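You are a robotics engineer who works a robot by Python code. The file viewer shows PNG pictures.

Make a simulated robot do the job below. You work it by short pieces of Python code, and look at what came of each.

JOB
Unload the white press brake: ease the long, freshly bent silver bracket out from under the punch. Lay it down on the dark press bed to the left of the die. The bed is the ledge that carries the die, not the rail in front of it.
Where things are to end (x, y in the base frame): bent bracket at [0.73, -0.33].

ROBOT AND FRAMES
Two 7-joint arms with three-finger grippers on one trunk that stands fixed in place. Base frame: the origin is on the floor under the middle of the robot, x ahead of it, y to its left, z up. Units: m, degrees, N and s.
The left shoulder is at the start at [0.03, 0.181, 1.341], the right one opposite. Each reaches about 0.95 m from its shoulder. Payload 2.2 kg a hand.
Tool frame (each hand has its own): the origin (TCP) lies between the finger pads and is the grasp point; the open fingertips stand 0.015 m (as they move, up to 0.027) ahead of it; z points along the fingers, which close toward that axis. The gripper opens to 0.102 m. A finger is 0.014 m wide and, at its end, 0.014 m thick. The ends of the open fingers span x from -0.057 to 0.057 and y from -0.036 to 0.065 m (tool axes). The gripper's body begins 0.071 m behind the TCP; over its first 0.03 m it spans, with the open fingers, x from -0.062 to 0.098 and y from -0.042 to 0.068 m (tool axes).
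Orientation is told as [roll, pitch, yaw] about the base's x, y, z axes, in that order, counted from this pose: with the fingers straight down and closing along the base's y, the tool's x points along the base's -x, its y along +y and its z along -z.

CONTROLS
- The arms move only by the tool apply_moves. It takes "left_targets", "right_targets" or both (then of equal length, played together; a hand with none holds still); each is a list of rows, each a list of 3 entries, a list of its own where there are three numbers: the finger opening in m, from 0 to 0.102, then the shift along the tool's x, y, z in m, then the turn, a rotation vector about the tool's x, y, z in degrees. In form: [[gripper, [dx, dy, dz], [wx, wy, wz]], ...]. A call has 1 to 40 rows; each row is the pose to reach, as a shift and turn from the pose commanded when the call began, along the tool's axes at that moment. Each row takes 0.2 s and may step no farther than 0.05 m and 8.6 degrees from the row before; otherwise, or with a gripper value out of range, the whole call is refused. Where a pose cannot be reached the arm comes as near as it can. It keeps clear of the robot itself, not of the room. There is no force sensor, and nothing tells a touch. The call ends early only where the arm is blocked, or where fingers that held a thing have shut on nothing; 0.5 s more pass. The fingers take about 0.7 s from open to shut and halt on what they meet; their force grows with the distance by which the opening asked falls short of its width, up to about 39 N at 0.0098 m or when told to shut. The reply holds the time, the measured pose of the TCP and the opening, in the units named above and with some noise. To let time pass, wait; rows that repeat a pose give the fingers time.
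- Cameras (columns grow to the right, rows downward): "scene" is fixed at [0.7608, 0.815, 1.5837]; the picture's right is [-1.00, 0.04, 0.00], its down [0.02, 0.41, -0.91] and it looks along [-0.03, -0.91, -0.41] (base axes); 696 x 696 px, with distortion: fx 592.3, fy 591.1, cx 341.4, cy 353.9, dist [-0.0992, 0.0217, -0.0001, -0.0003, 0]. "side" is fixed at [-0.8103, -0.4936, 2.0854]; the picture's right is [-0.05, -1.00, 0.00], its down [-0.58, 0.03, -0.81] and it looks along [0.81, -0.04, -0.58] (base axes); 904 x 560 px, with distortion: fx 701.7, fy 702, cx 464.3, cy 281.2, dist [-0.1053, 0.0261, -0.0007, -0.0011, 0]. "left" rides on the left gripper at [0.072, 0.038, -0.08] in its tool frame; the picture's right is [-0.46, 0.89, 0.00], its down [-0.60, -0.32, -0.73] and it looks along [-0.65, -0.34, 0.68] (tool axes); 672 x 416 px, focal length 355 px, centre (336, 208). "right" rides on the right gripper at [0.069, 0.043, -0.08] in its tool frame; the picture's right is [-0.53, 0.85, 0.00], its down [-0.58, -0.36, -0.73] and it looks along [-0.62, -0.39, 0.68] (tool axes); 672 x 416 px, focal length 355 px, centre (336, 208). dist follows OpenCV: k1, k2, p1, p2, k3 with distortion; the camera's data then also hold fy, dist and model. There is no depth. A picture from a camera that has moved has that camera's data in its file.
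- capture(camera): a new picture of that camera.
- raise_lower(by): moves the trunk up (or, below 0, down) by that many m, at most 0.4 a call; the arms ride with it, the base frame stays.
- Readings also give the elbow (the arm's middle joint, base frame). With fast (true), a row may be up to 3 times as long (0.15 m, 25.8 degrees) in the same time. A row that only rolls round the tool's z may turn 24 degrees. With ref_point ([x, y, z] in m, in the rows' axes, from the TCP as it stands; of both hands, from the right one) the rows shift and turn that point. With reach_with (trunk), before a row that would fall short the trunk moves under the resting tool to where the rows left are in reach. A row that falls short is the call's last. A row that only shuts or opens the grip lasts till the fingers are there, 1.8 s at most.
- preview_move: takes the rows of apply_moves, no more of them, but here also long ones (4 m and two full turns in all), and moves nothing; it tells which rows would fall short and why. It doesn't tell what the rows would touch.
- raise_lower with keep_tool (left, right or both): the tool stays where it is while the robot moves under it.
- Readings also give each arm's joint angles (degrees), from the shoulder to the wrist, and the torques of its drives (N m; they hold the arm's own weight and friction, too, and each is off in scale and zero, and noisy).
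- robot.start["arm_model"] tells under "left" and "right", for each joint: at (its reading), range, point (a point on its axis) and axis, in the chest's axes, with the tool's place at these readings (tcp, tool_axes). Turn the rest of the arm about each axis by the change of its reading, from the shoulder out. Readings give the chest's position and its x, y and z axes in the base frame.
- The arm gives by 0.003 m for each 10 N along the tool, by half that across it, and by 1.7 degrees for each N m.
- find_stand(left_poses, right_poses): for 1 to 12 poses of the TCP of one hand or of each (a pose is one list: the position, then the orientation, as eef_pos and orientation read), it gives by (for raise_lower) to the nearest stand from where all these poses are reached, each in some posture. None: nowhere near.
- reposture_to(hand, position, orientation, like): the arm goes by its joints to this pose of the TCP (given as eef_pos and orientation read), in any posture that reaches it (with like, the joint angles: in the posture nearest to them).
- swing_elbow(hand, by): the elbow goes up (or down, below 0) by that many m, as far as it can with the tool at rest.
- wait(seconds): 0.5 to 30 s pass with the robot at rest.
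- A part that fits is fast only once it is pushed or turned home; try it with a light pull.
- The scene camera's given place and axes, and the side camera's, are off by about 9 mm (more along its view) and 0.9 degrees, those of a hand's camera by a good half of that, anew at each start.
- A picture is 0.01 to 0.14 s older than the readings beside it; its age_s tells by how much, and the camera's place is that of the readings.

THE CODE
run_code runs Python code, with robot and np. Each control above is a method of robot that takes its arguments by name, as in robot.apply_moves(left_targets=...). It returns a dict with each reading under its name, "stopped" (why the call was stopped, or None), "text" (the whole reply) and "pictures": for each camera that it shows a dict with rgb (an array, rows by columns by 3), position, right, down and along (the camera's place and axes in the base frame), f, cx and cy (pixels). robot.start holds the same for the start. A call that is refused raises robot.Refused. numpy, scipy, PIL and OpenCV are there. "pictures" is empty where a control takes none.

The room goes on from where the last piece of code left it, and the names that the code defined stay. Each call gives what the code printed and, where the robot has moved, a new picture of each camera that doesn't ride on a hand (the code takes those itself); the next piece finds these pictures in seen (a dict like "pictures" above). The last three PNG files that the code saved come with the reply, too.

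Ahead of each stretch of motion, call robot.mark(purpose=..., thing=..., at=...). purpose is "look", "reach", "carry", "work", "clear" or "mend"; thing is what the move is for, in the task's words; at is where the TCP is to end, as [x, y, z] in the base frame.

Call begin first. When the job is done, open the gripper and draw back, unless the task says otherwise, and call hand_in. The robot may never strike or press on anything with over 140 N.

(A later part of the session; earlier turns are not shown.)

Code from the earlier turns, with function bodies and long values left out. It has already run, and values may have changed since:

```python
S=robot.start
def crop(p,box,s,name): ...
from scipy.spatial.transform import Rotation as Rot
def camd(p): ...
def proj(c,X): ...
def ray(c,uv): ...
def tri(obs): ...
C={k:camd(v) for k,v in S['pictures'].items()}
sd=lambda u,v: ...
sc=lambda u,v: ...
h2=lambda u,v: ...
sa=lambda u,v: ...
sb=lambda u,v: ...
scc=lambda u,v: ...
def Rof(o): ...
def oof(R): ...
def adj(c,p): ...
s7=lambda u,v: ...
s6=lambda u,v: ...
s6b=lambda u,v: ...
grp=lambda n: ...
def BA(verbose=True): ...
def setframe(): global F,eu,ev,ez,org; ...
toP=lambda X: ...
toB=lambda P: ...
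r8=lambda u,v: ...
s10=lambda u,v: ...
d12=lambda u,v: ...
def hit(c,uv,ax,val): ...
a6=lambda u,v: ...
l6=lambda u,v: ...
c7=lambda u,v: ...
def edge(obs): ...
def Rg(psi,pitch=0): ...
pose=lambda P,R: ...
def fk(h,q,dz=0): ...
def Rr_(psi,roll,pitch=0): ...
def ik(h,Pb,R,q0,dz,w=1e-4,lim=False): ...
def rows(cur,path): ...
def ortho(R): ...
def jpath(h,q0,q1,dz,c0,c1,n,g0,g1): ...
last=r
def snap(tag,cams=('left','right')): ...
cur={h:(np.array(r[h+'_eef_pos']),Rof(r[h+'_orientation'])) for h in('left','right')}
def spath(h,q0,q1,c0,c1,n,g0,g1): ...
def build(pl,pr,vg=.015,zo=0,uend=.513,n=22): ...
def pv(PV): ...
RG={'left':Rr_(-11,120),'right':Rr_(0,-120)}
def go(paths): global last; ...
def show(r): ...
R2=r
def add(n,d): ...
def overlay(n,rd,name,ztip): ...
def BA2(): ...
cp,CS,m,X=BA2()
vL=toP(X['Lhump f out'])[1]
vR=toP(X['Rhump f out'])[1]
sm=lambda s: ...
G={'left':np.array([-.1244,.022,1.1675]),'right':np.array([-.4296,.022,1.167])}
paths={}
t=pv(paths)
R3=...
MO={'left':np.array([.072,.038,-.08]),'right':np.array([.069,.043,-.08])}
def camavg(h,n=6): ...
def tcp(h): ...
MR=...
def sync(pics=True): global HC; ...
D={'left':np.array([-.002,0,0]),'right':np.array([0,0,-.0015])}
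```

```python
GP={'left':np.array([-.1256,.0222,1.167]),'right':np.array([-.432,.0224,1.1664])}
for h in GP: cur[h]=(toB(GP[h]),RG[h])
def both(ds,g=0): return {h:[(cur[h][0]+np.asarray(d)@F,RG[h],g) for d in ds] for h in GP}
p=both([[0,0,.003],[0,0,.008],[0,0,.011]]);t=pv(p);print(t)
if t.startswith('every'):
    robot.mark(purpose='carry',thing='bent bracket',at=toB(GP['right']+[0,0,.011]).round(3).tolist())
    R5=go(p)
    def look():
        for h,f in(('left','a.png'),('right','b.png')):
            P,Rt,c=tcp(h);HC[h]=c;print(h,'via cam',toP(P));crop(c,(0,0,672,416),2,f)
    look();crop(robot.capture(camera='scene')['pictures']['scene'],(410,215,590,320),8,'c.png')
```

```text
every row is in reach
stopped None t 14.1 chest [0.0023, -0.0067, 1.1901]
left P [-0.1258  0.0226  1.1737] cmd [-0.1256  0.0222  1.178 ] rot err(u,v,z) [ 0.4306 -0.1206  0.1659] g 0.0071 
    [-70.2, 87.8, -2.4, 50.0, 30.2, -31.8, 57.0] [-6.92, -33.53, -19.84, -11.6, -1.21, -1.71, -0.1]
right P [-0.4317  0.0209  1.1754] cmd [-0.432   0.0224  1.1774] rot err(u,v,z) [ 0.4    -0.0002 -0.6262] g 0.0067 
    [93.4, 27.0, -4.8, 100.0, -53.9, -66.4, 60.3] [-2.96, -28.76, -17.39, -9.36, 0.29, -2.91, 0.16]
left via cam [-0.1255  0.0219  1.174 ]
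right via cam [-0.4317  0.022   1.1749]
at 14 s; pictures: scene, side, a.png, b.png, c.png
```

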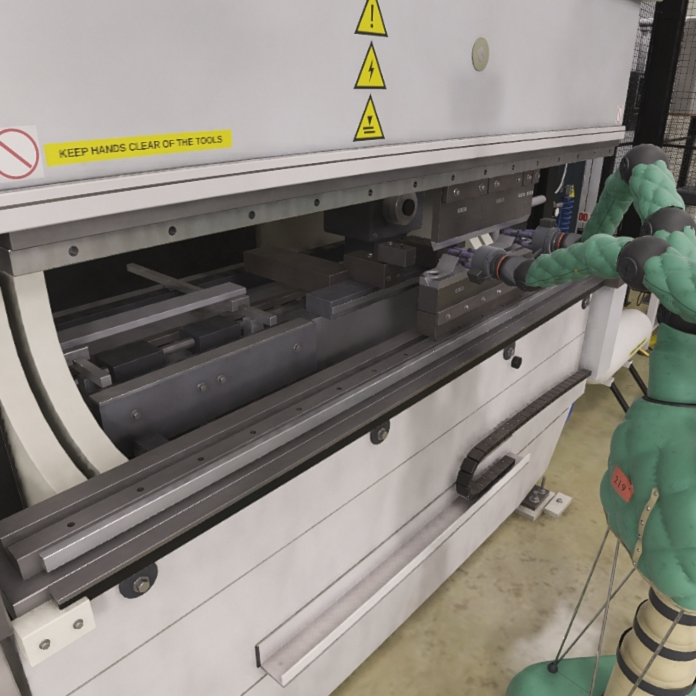

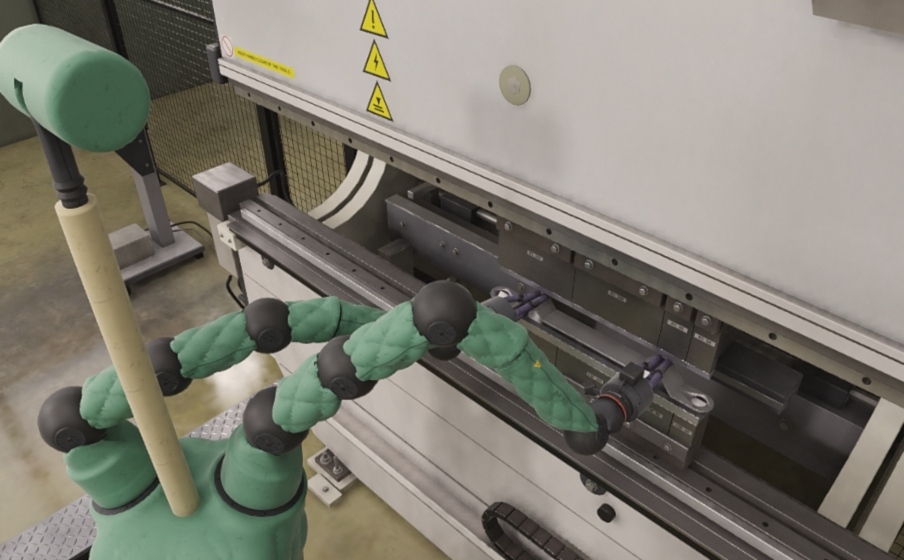

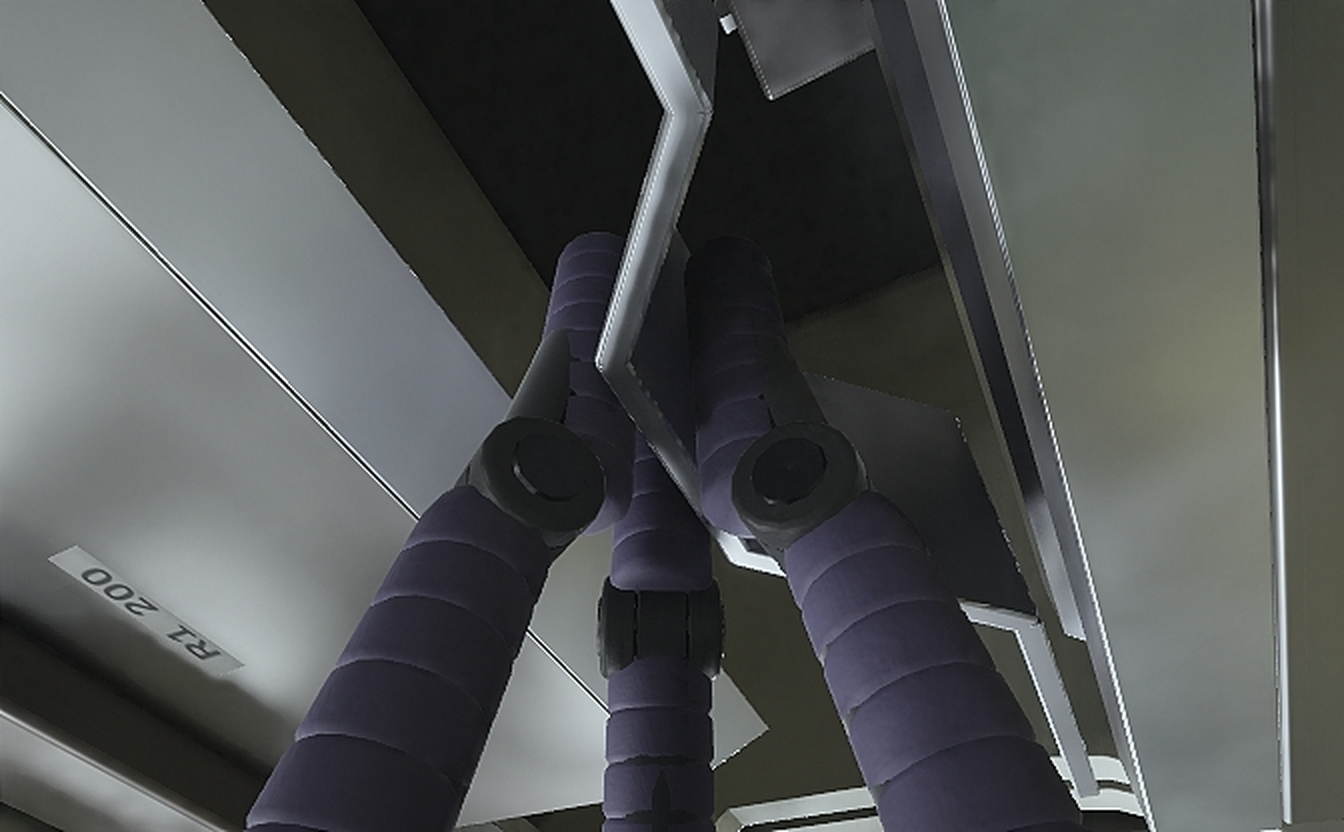

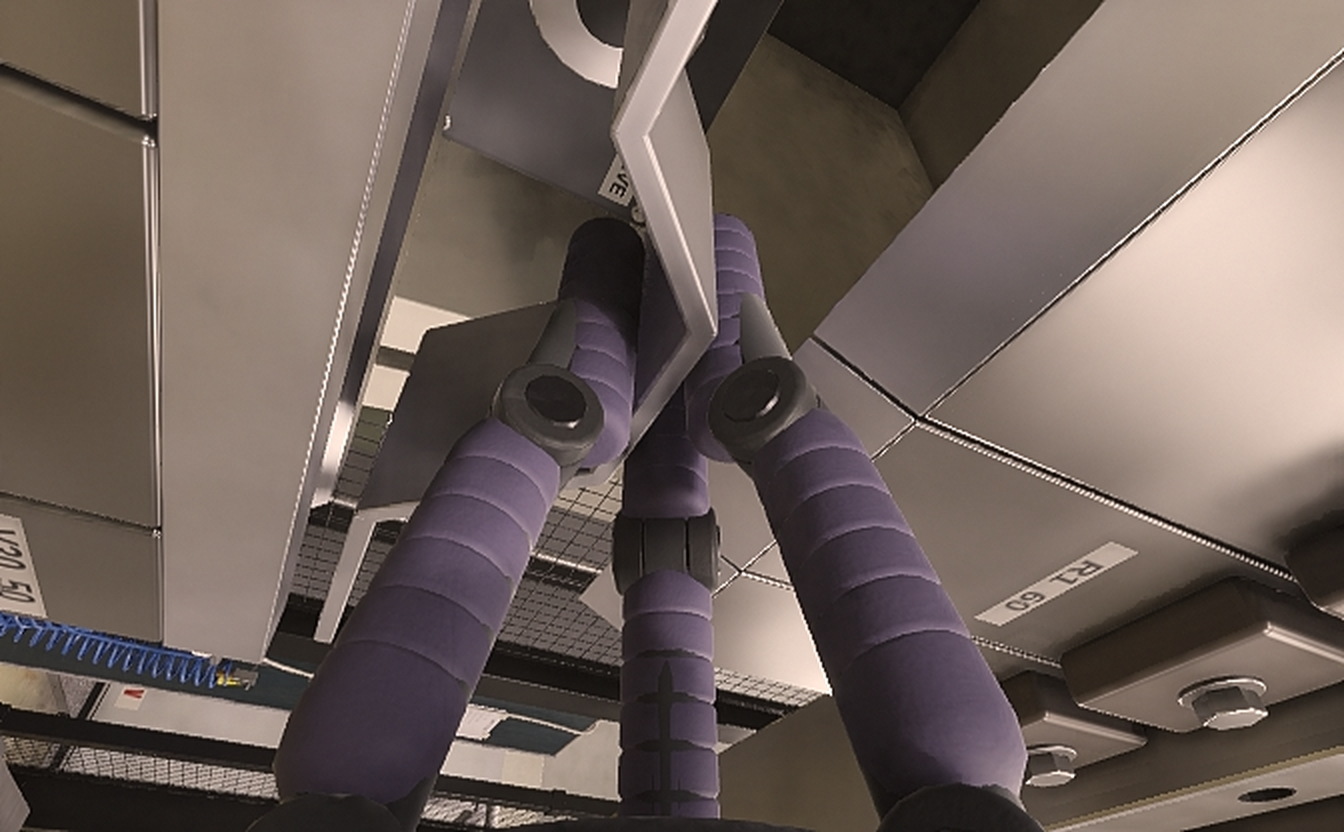

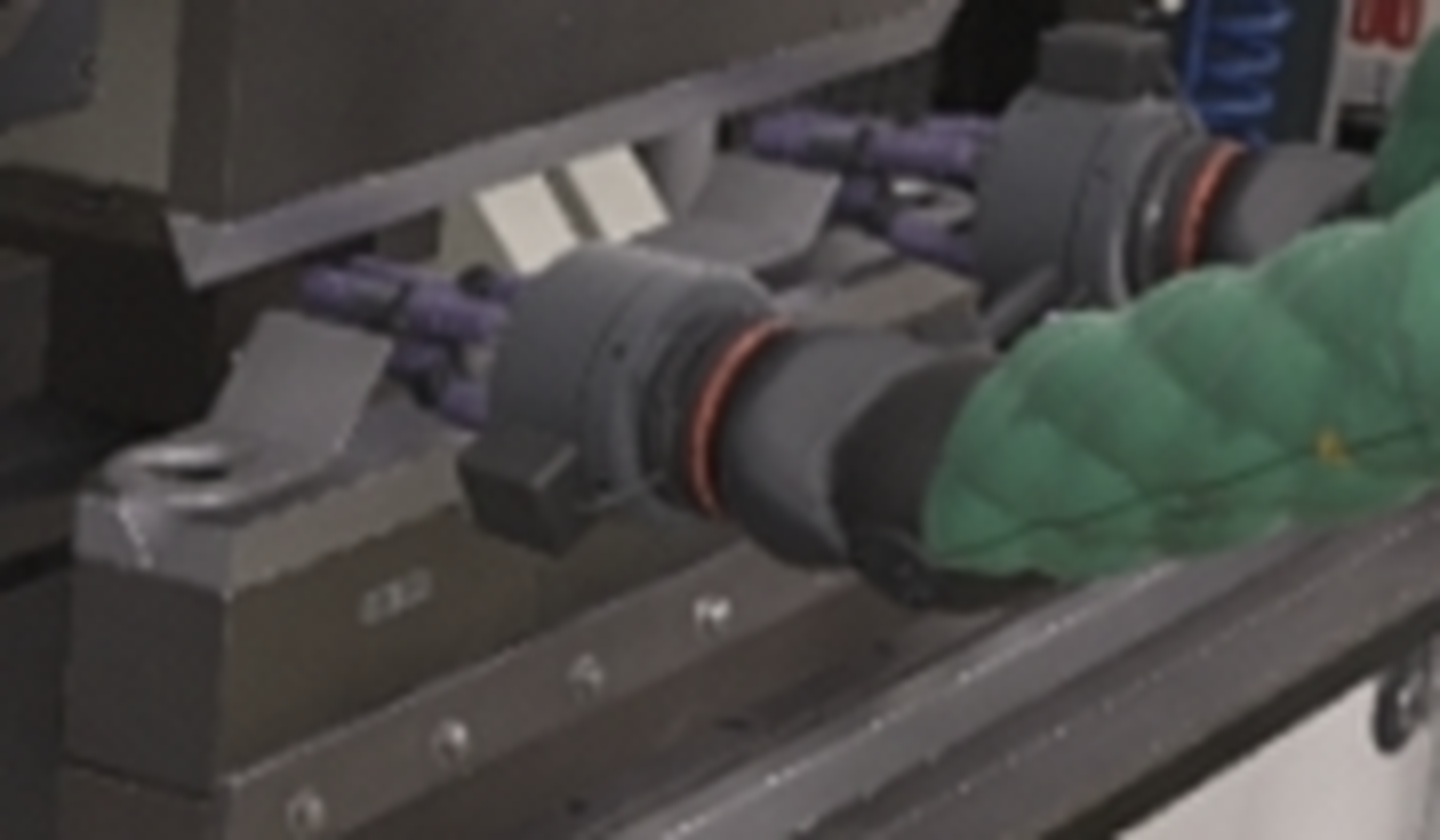

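```python
cl=lambda s:min(1,max(0,s))
N=38;DU=.6386
ds=[[DU*sm(cl((i-7)/29)),-.072*sm(cl(i/10))+.071*sm(cl((i-29)/9)),.003*sm(cl(i/3))] for i in range(1,N+1)]
print(np.abs(np.diff(ds,axis=0)).max(0))
p=both(ds);t=pv(both(ds+[[DU,-.001,-.02]]));print(t)
if t.startswith('every'):
    robot.mark(purpose='carry',thing='bent bracket',at=toB(GP['right']+[DU,-.001,-.154]).round(3).tolist())
    R6=go(p);look()
```

```text
[0.033  0.0118 0.0014]
every row is in reach
stopped None t 22.1 chest [0.0056, -0.002, 1.1886]
left P [0.5161 0.0209 1.1818] cmd [0.513  0.0212 1.181 ] rot err(u,v,z) [ 0.2155 -0.0596 -0.2336] g 0.0068 
    [-15.6, 78.2, -6.7, 47.5, -79.4, -37.9, 142.1] [-12.9, -31.14, -18.34, -10.33, 1.31, -1.77, -0.02]
right P [0.2083 0.0229 1.1807] cmd [0.2066 0.0214 1.1804] rot err(u,v,z) [-0.      0.1    -0.0334] g 0.0067 
    [11.0, 19.2, 20.6, 108.2, 31.9, -76.9, -1.1] [-10.53, -20.52, -15.81, -8.39, -1.57, -1.76, 0.06]
left via cam [0.5152 0.0197 1.1817]
right via cam [0.2079 0.0229 1.1804]
at 22 s; pictures: scene, side, a.png, b.png
```

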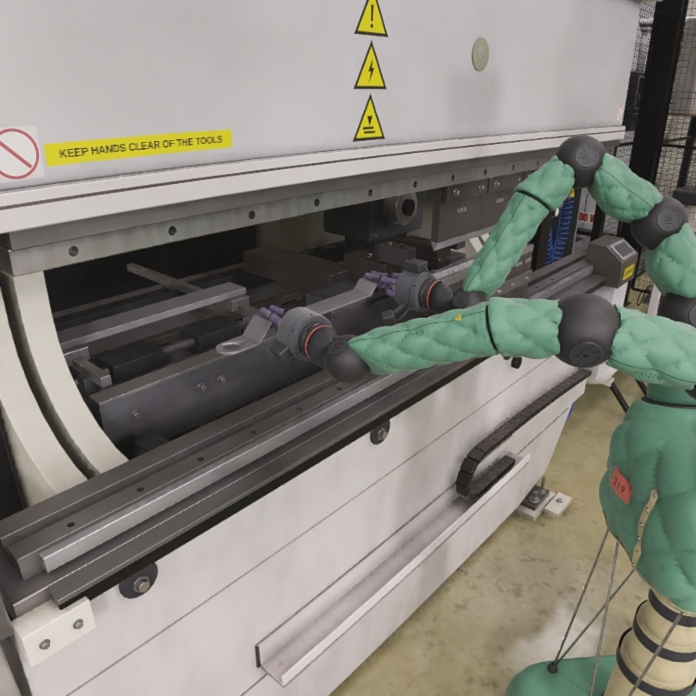

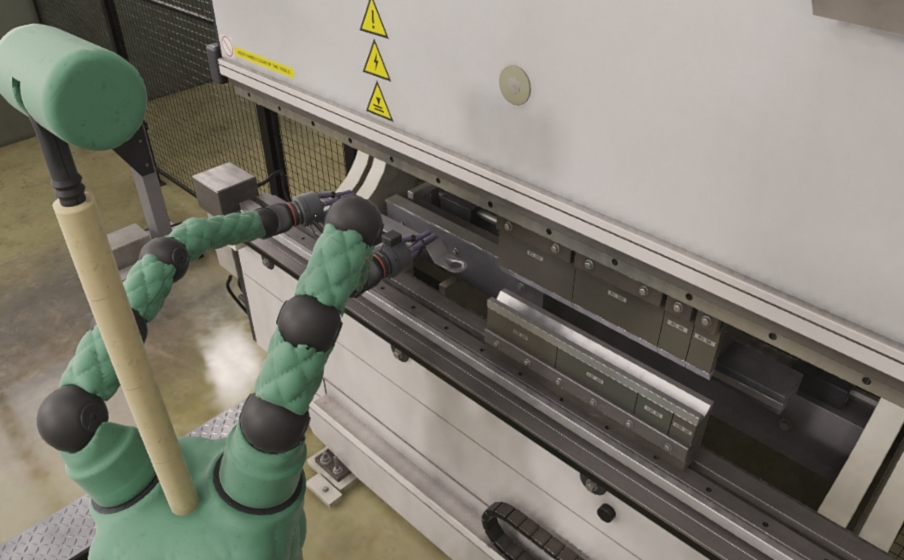

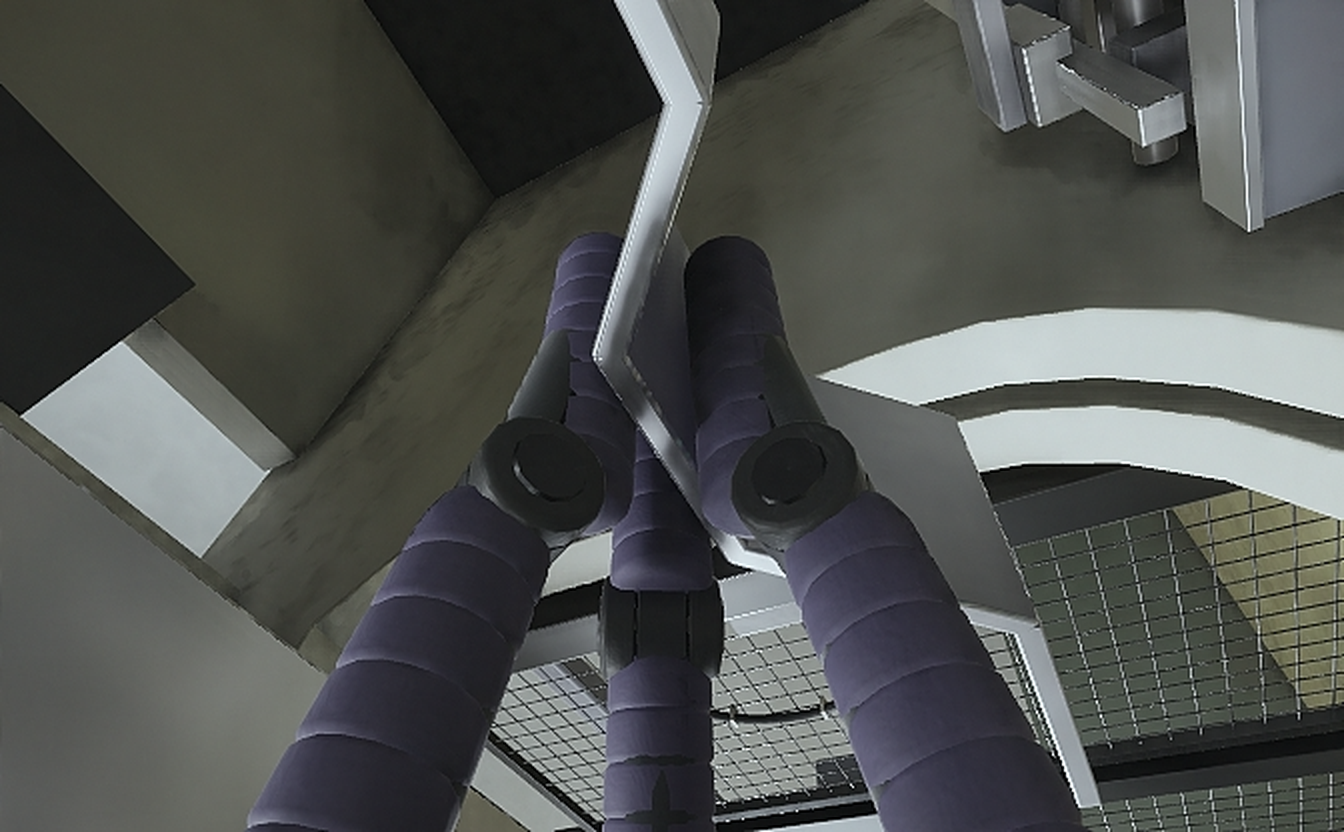

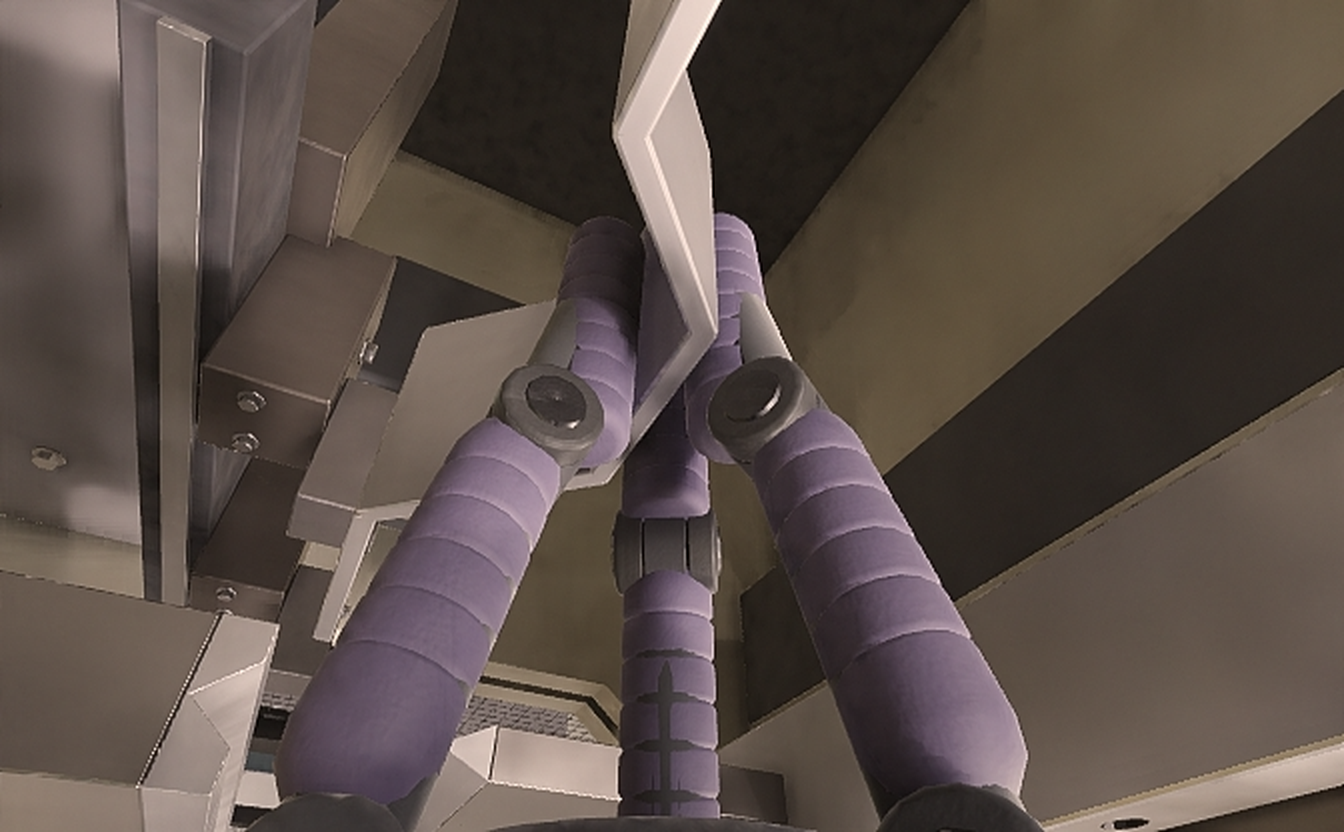

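```python
robot.mark(purpose='carry',thing='bent bracket',at=toB(GP['right']+[DU,-.001,-.154]).round(3).tolist())
last=R7=robot.raise_lower(by=-.148)
for h in cur: cur[h]=(cur[h][0]+[0,0,-.148],RG[h])
show(R7);look();crop(robot.capture(camera='scene')['pictures']['scene'],(200,290,470,470),5,'c.png')
```

```text
stopped None t 24.7 chest [0.0059, -0.0016, 1.0406]
left P [0.5133 0.0212 1.0345] cmd [0.513  0.0212 1.033 ] rot err(u,v,z) [ 0.2155 -0.0596 -0.2336] g 0.0068 
    [-15.7, 79.1, -8.0, 47.7, -79.5, -37.9, 142.3] [-12.28, -30.95, -18.35, -11.01, 1.17, -1.78, 0.04]
right P [0.2076 0.022  1.0339] cmd [0.2066 0.0214 1.0324] rot err(u,v,z) [-0.0001  0.1    -0.1334] g 0.0067 
    [11.1, 20.4, 18.6, 109.3, 31.9, -77.2, -0.9] [-10.98, -20.37, -15.25, -7.98, -1.65, -1.74, 0.17]
left via cam [0.5152 0.021  1.0343]
right via cam [0.2085 0.0228 1.0322]
at 25 s; pictures: scene, side, a.png, b.png, c.png
```

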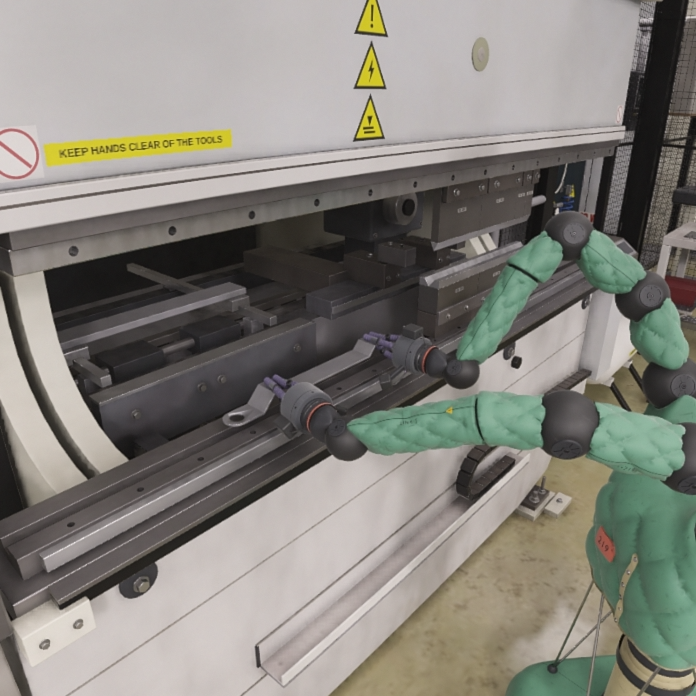

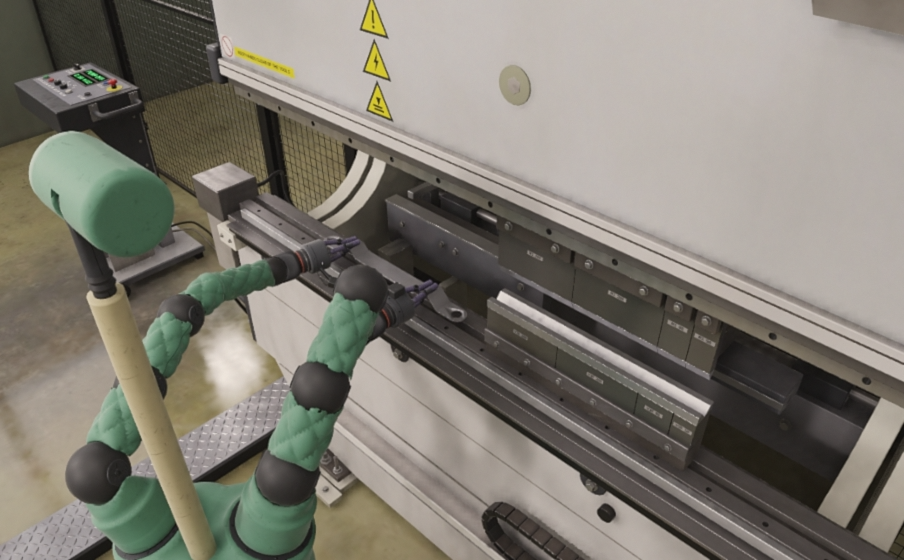

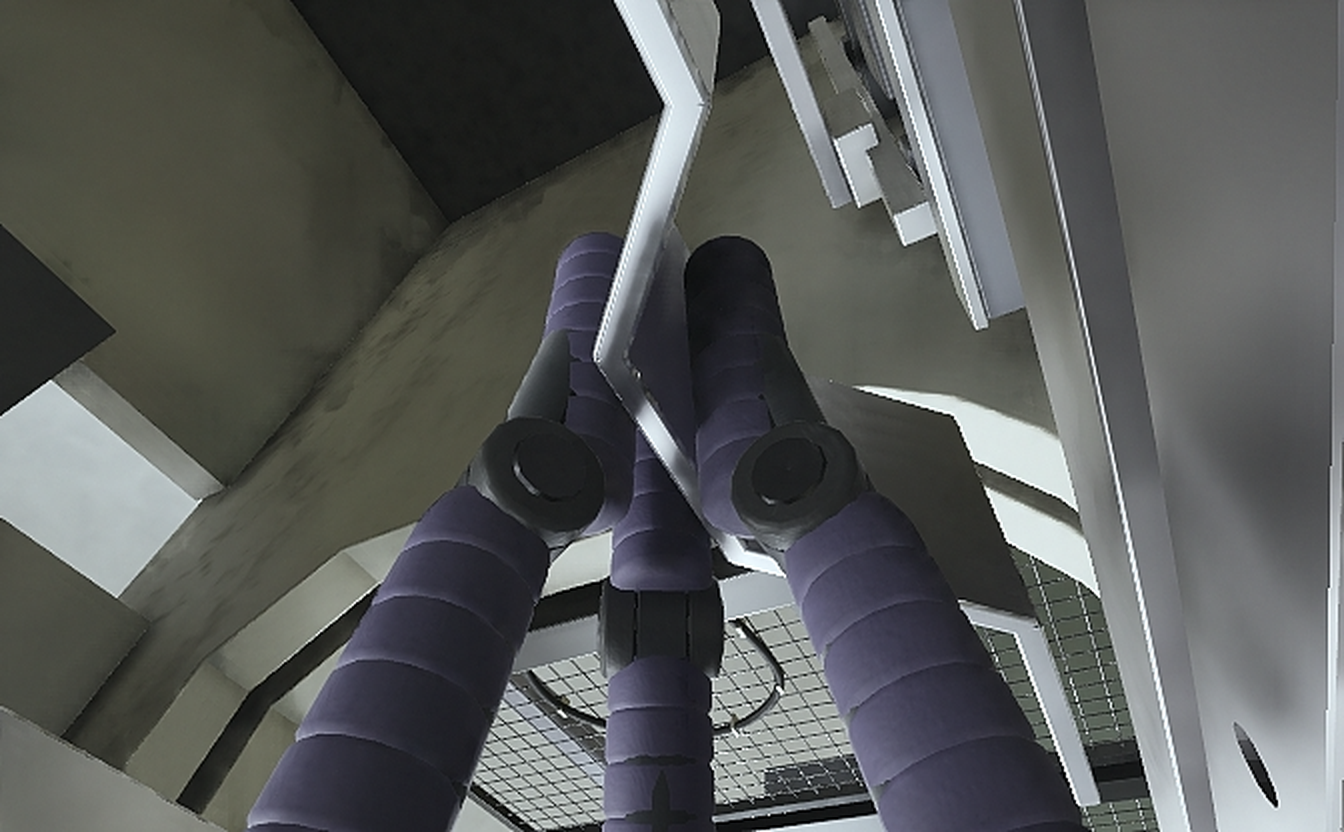

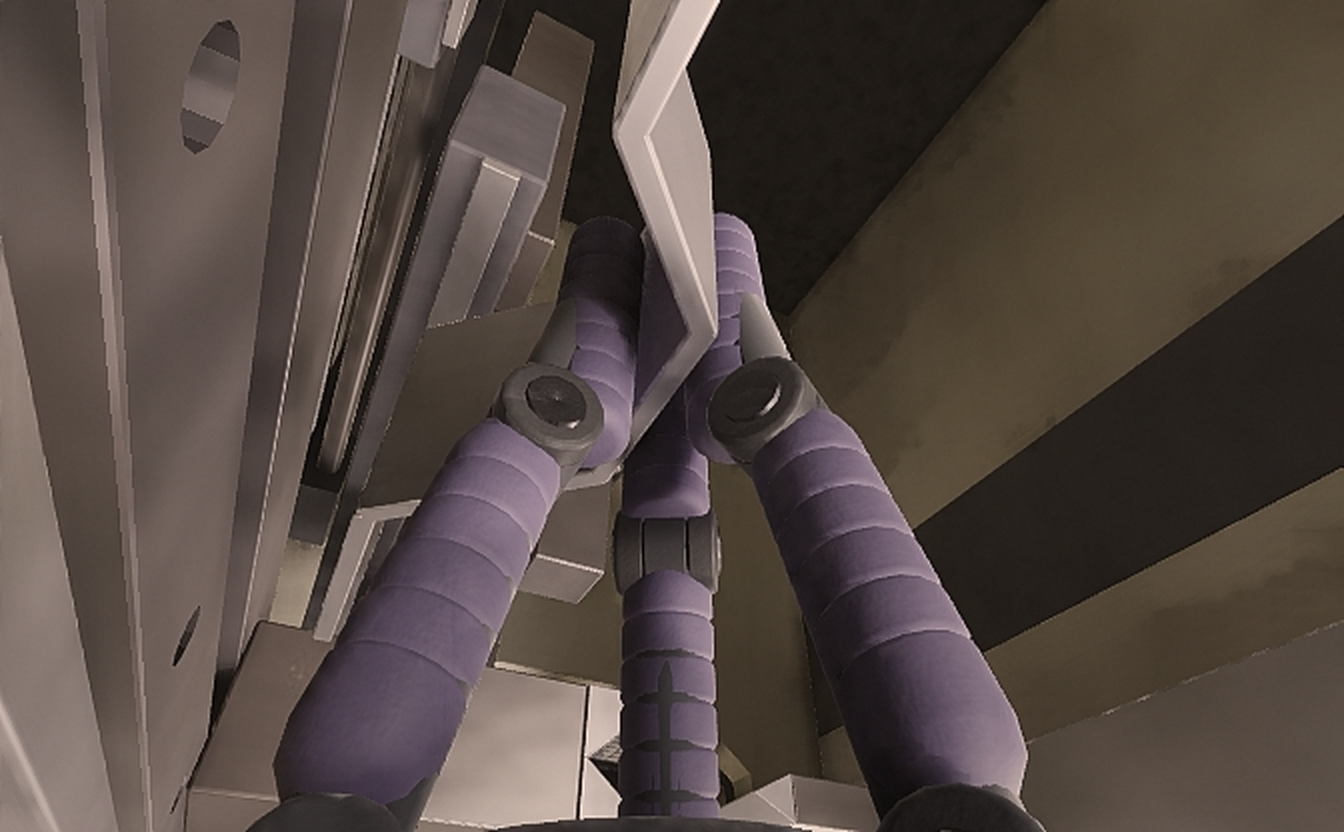

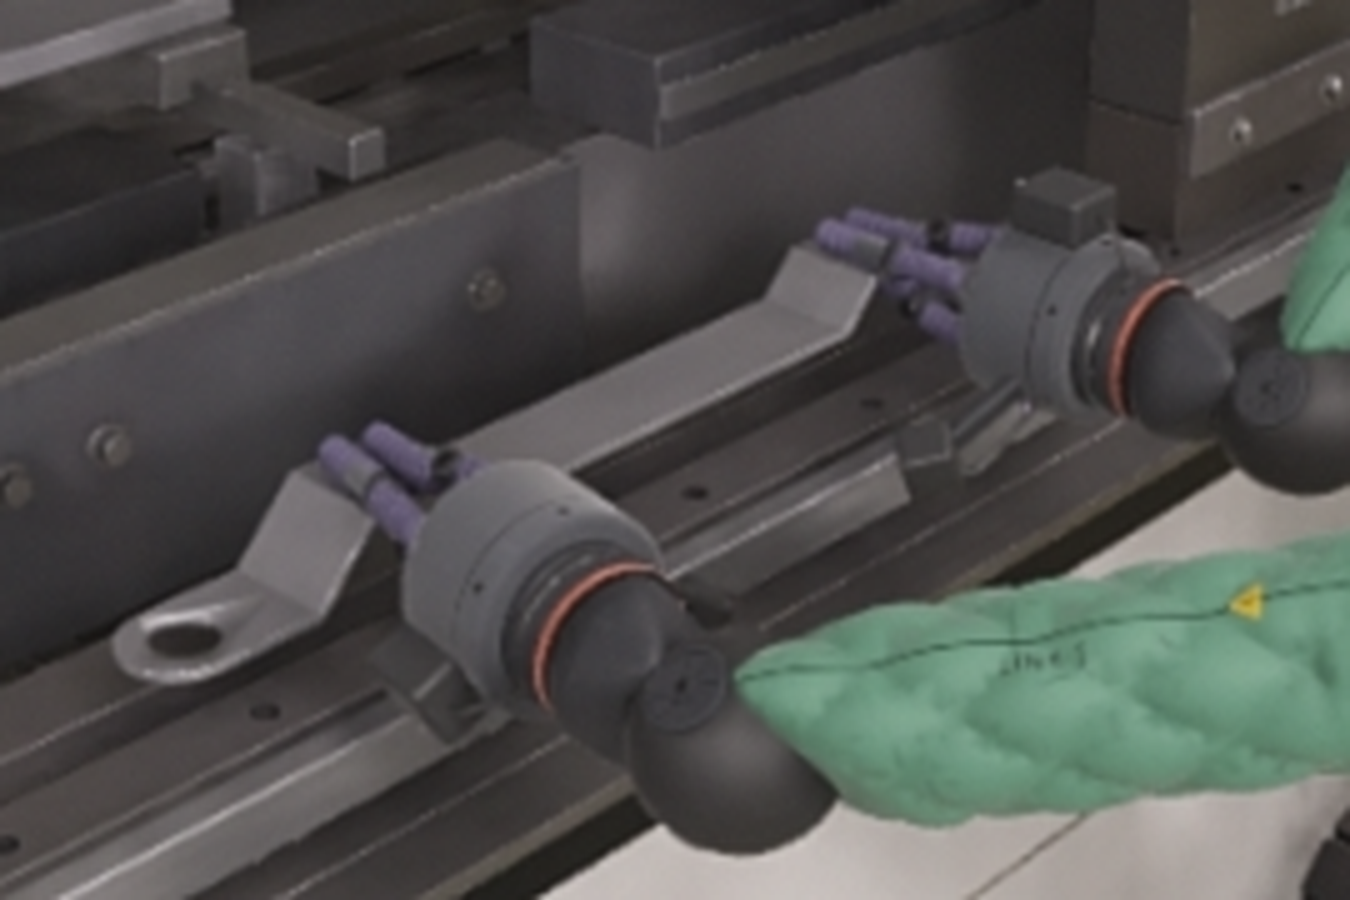

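```python
print('L hole',hit(HC['left'],h2(1256,766),1,toP(X['H-5'])[1]),toP(X['H-5']))
print('R hole',hit(HC['right'],h2(210,87),1,toP(X['H-2'])[1]),toP(X['H-2']),hit(HC['right'],h2(187,636),1,toP(X['H-1'])[1]),toP(X['H-1']))
print('L slot f/b/back',hit(HC['left'],h2(1148,400),1,.018),hit(HC['left'],h2(1088,400),1,.043),hit(HC['left'],h2(1027,310),1,.088))
print('R slot f/b/back',hit(HC['right'],h2(260,300),1,.0175),hit(HC['right'],h2(299,300),1,.0425),hit(HC['right'],h2(340,300),1,.087))
for h,f,b in(('left',(1038,620),(955,416)),('right',(356,509),(426,329))):
    v0=toP(cur[h][0])[1]-.0153
    print(h,'foot underside',hit(HC[h],h2(*f),1,v0),hit(HC[h],h2(*b),1,v0+.05))
print('table z',edge(dict(scene=a6(500,520),left=l6(700,390))),edge(dict(left_1=h2(700,334),left=l6(700,390))),hit(CS['scene'],a6(145,598),0,hit(CS['scene'],a6(105,480),2,m[2])[0]))
```

```text
L hole [ 0.5969 -0.0002  0.9763] [ 0.5956 -0.0002  0.9762]
R hole [ 0.2384 -0.0012  0.9747] [ 0.2369 -0.0012  0.9762] [ 0.1199 -0.0015  0.9747] [ 0.1173 -0.0015  0.9762]
L slot f/b/back [0.5375 0.018  0.9769] [0.5567 0.043  0.9779] [0.5657 0.088  0.9758]
R slot f/b/back [0.1961 0.0175 0.9751] [0.174  0.0425 0.9744] [0.135  0.087  0.9739]
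left foot underside [0.5598 0.0059 0.9981] [0.5619 0.0559 0.9983]
right foot underside [0.1671 0.0061 0.9966] [0.1649 0.0561 0.9971]
table z [-0.0552  0.9402] [-0.0477  0.9277] [ 1.0422 -0.0175  0.9393]
at 25 s; pictures: none, as the robot has not moved
```

```python
p=both([[-.001*sm(i/7),0,-.0235*sm(i/7)] for i in range(1,8)]);t=pv(p);print(t)
if t.startswith('every'):
    robot.mark(purpose='carry',thing='bent bracket',at=p['right'][-1][0].round(3).tolist())
    R8=go(p);look();crop(robot.capture(camera='scene')['pictures']['scene'],(200,290,470,470),5,'c.png')
```

```text
every row is in reach
stopped None t 26.4 chest [0.0058, -0.0014, 1.0406]
left P [0.5145 0.021  1.0122] cmd [0.512  0.0212 1.0095] rot err(u,v,z) [ 0.      0.     -0.1334] g 0.0068 
    [-15.2, 80.6, -7.2, 47.0, -77.6, -38.5, 139.7] [-13.46, -29.26, -16.22, -8.38, 0.7, -1.85, -0.02]
right P [0.2076 0.0228 1.0125] cmd [0.2056 0.0214 1.0089] rot err(u,v,z) [-0.2508  0.0988 -0.1006] g 0.0067 
    [12.1, 22.6, 19.9, 108.3, 30.5, -79.2, 0.9] [-10.91, -19.26, -13.28, -6.48, -1.52, -1.31, 0.18]
left via cam [0.5135 0.0212 1.0132]
right via cam [0.2089 0.0228 1.0115]
at 26 s; pictures: scene, side, a.png, b.png, c.png
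```

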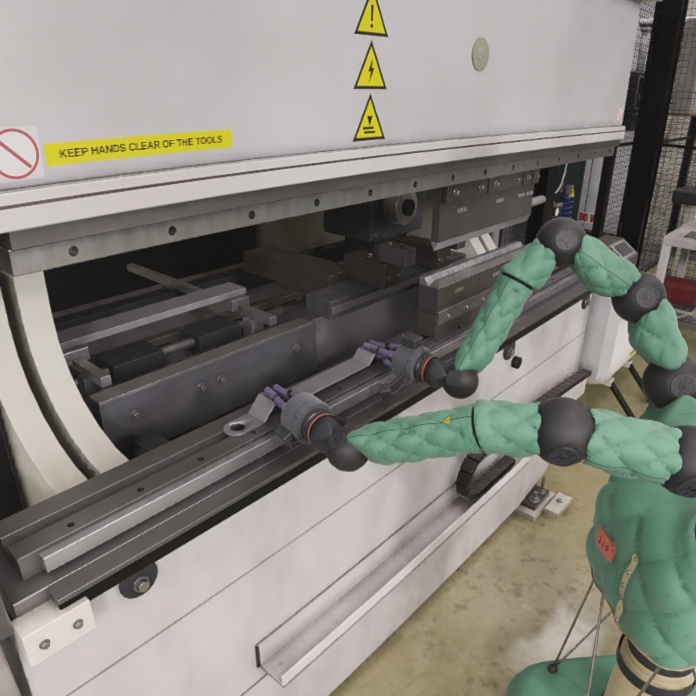

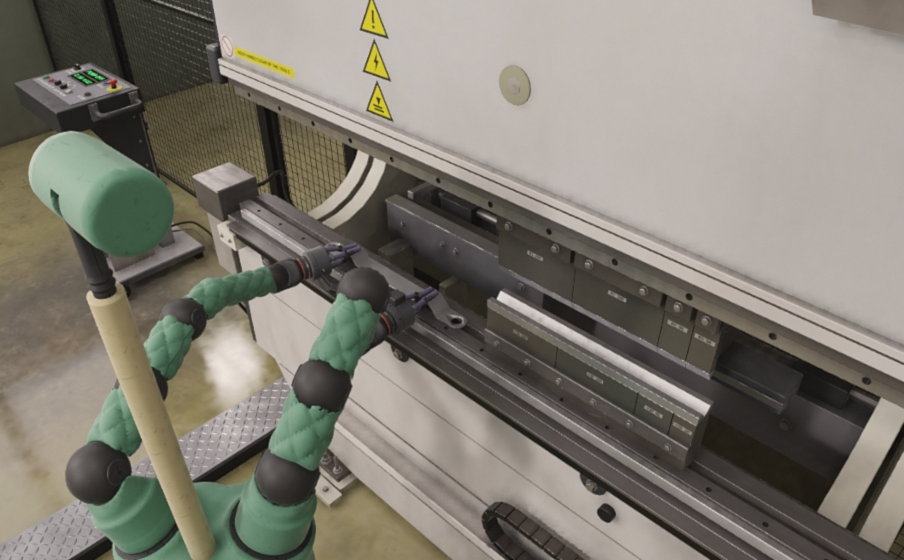

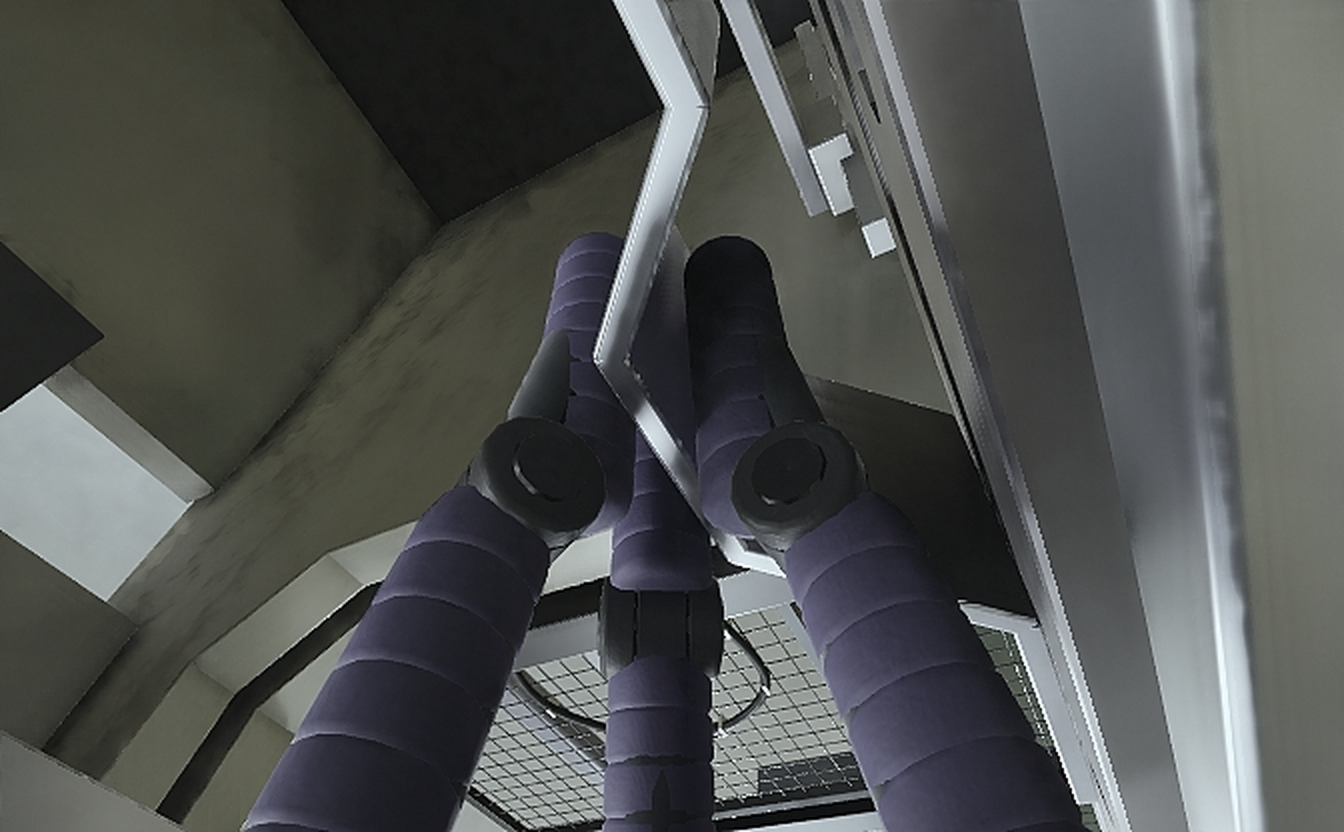

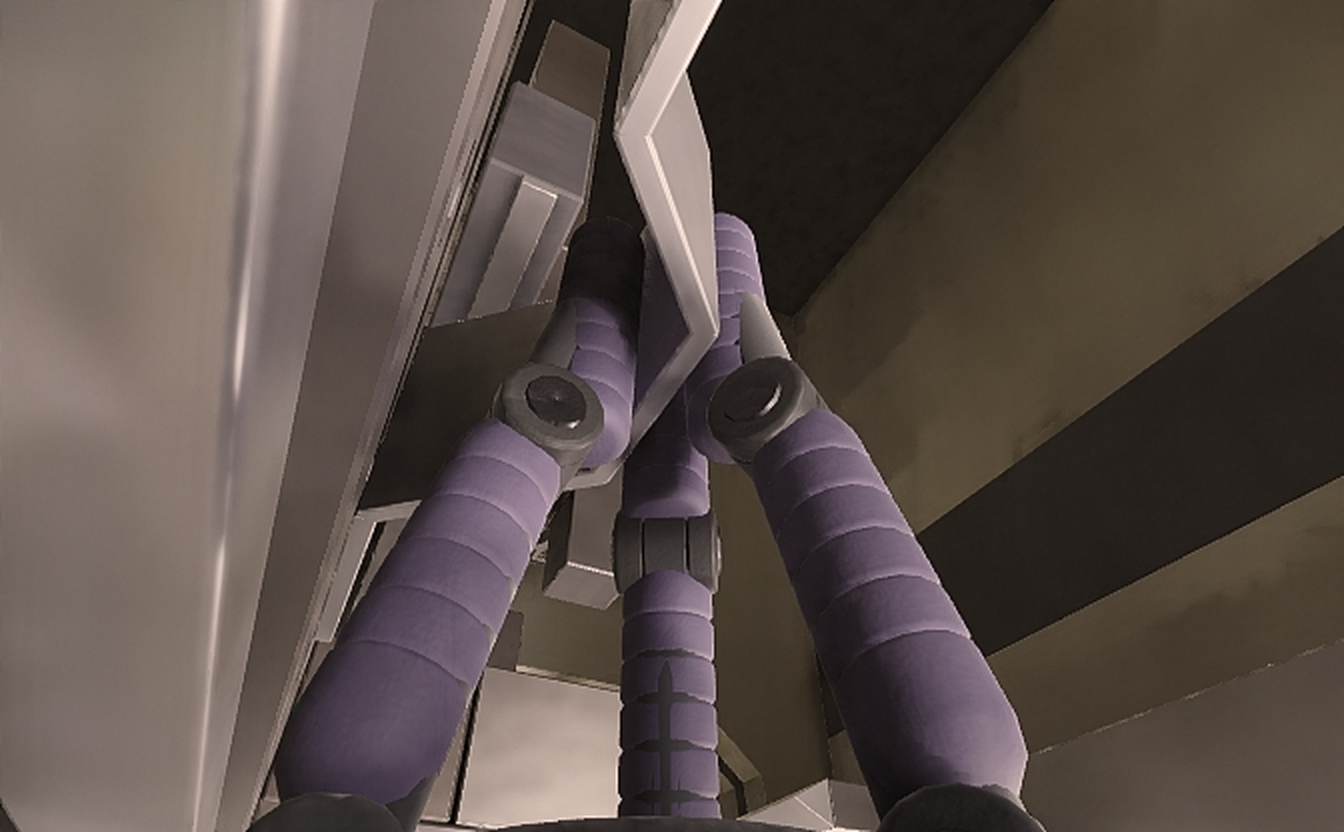

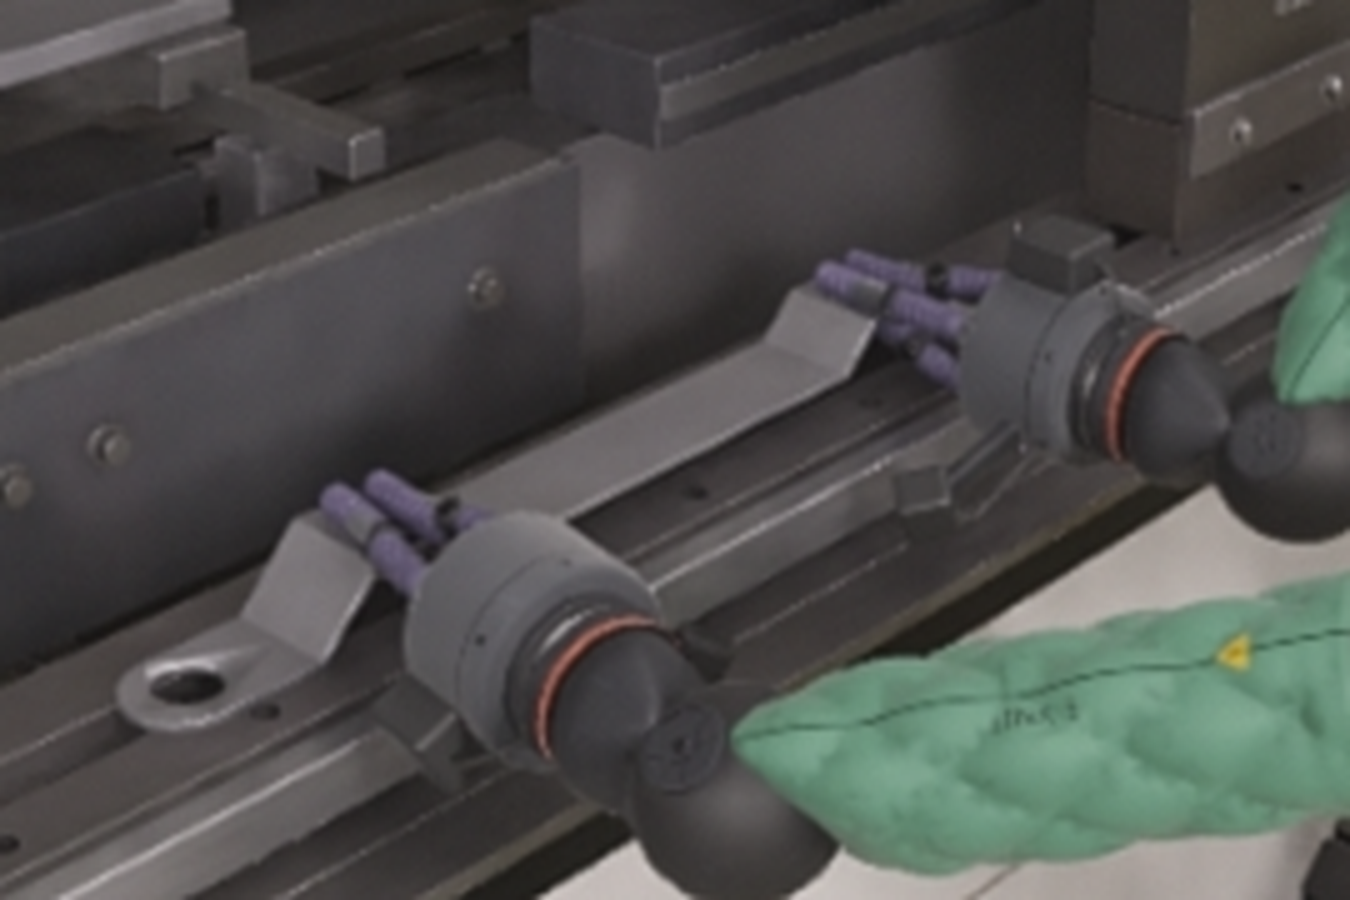

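```python
N=16
ds=[[0,-.19*sm(i/N),.0015*cl(i/2)+.09*sm(cl((i-7)/9))] for i in range(1,N+1)]
gs=[.026+.074*cl((i-10)/5) for i in range(1,N+1)]
p={h:[(cur[h][0]+np.array(d)@F,RG[h],g) for d,g in zip(ds,gs)] for h in cur}
t=pv(p);print(t)
if t.startswith('every'):
    robot.mark(purpose='clear',thing='bent bracket',at=p['right'][-1][0].round(3).tolist())
    r=go(both([[0,0,0]],.026))
    if all(r[h+'_gripper_width']>.021 and 1.009<r[h+'_eef_pos'][2]<1.018 for h in cur): R9=go(p)
    crop(robot.capture(camera='scene')['pictures']['scene'],(200,290,470,470),5,'c.png')
    crop(robot.capture(camera='side')['pictures']['side'],(280,190,530,370),5,'b.png')
```

```text
every row is in reach
stopped None t 27.2 chest [0.0032, -0.0009, 1.0425]
left P [0.5119 0.0214 1.011 ] cmd [0.512  0.0212 1.0095] rot err(u,v,z) [ 0.      0.     -0.1334] g 0.0237 
    [-15.3, 80.8, -7.1, 46.9, -77.4, -38.4, 139.5] [-8.13, -26.58, -14.9, -7.42, 0.39, -0.53, -0.06]
right P [0.2083 0.0218 1.0124] cmd [0.2056 0.0214 1.0089] rot err(u,v,z) [-0.2508  0.0988 -0.1006] g 0.0238 
    [12.0, 22.8, 19.9, 108.0, 30.6, -79.3, 0.9] [-6.61, -18.44, -12.75, -5.93, -0.32, -1.07, 0.07]
stopped None t 31.7 chest [0.0038, -0.0008, 1.0419]
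left P [ 0.5117 -0.1694  1.0991] cmd [ 0.512  -0.1688  1.101 ] rot err(u,v,z) [ 0.0194 -0.0981 -0.3334] g 0.0974 
    [-9.2, 39.2, 4.0, 93.2, -67.0, -47.8, 120.0] [-7.81, -20.52, -13.07, -7.4, 0.53, -1.35, -0.11]
right P [ 0.2066 -0.1674  1.1012] cmd [ 0.2056 -0.1686  1.1004] rot err(u,v,z) [ 0.1993 -0.1008  0.12  ] g 0.098 
    [-12.8, 1.3, 23.5, 131.3, 53.4, -90.0, -4.1] [-4.54, -10.3, -10.5, -6.13, -0.82, -1.24, 0.11]
at 32 s; pictures: scene, side, c.png, b.png
```

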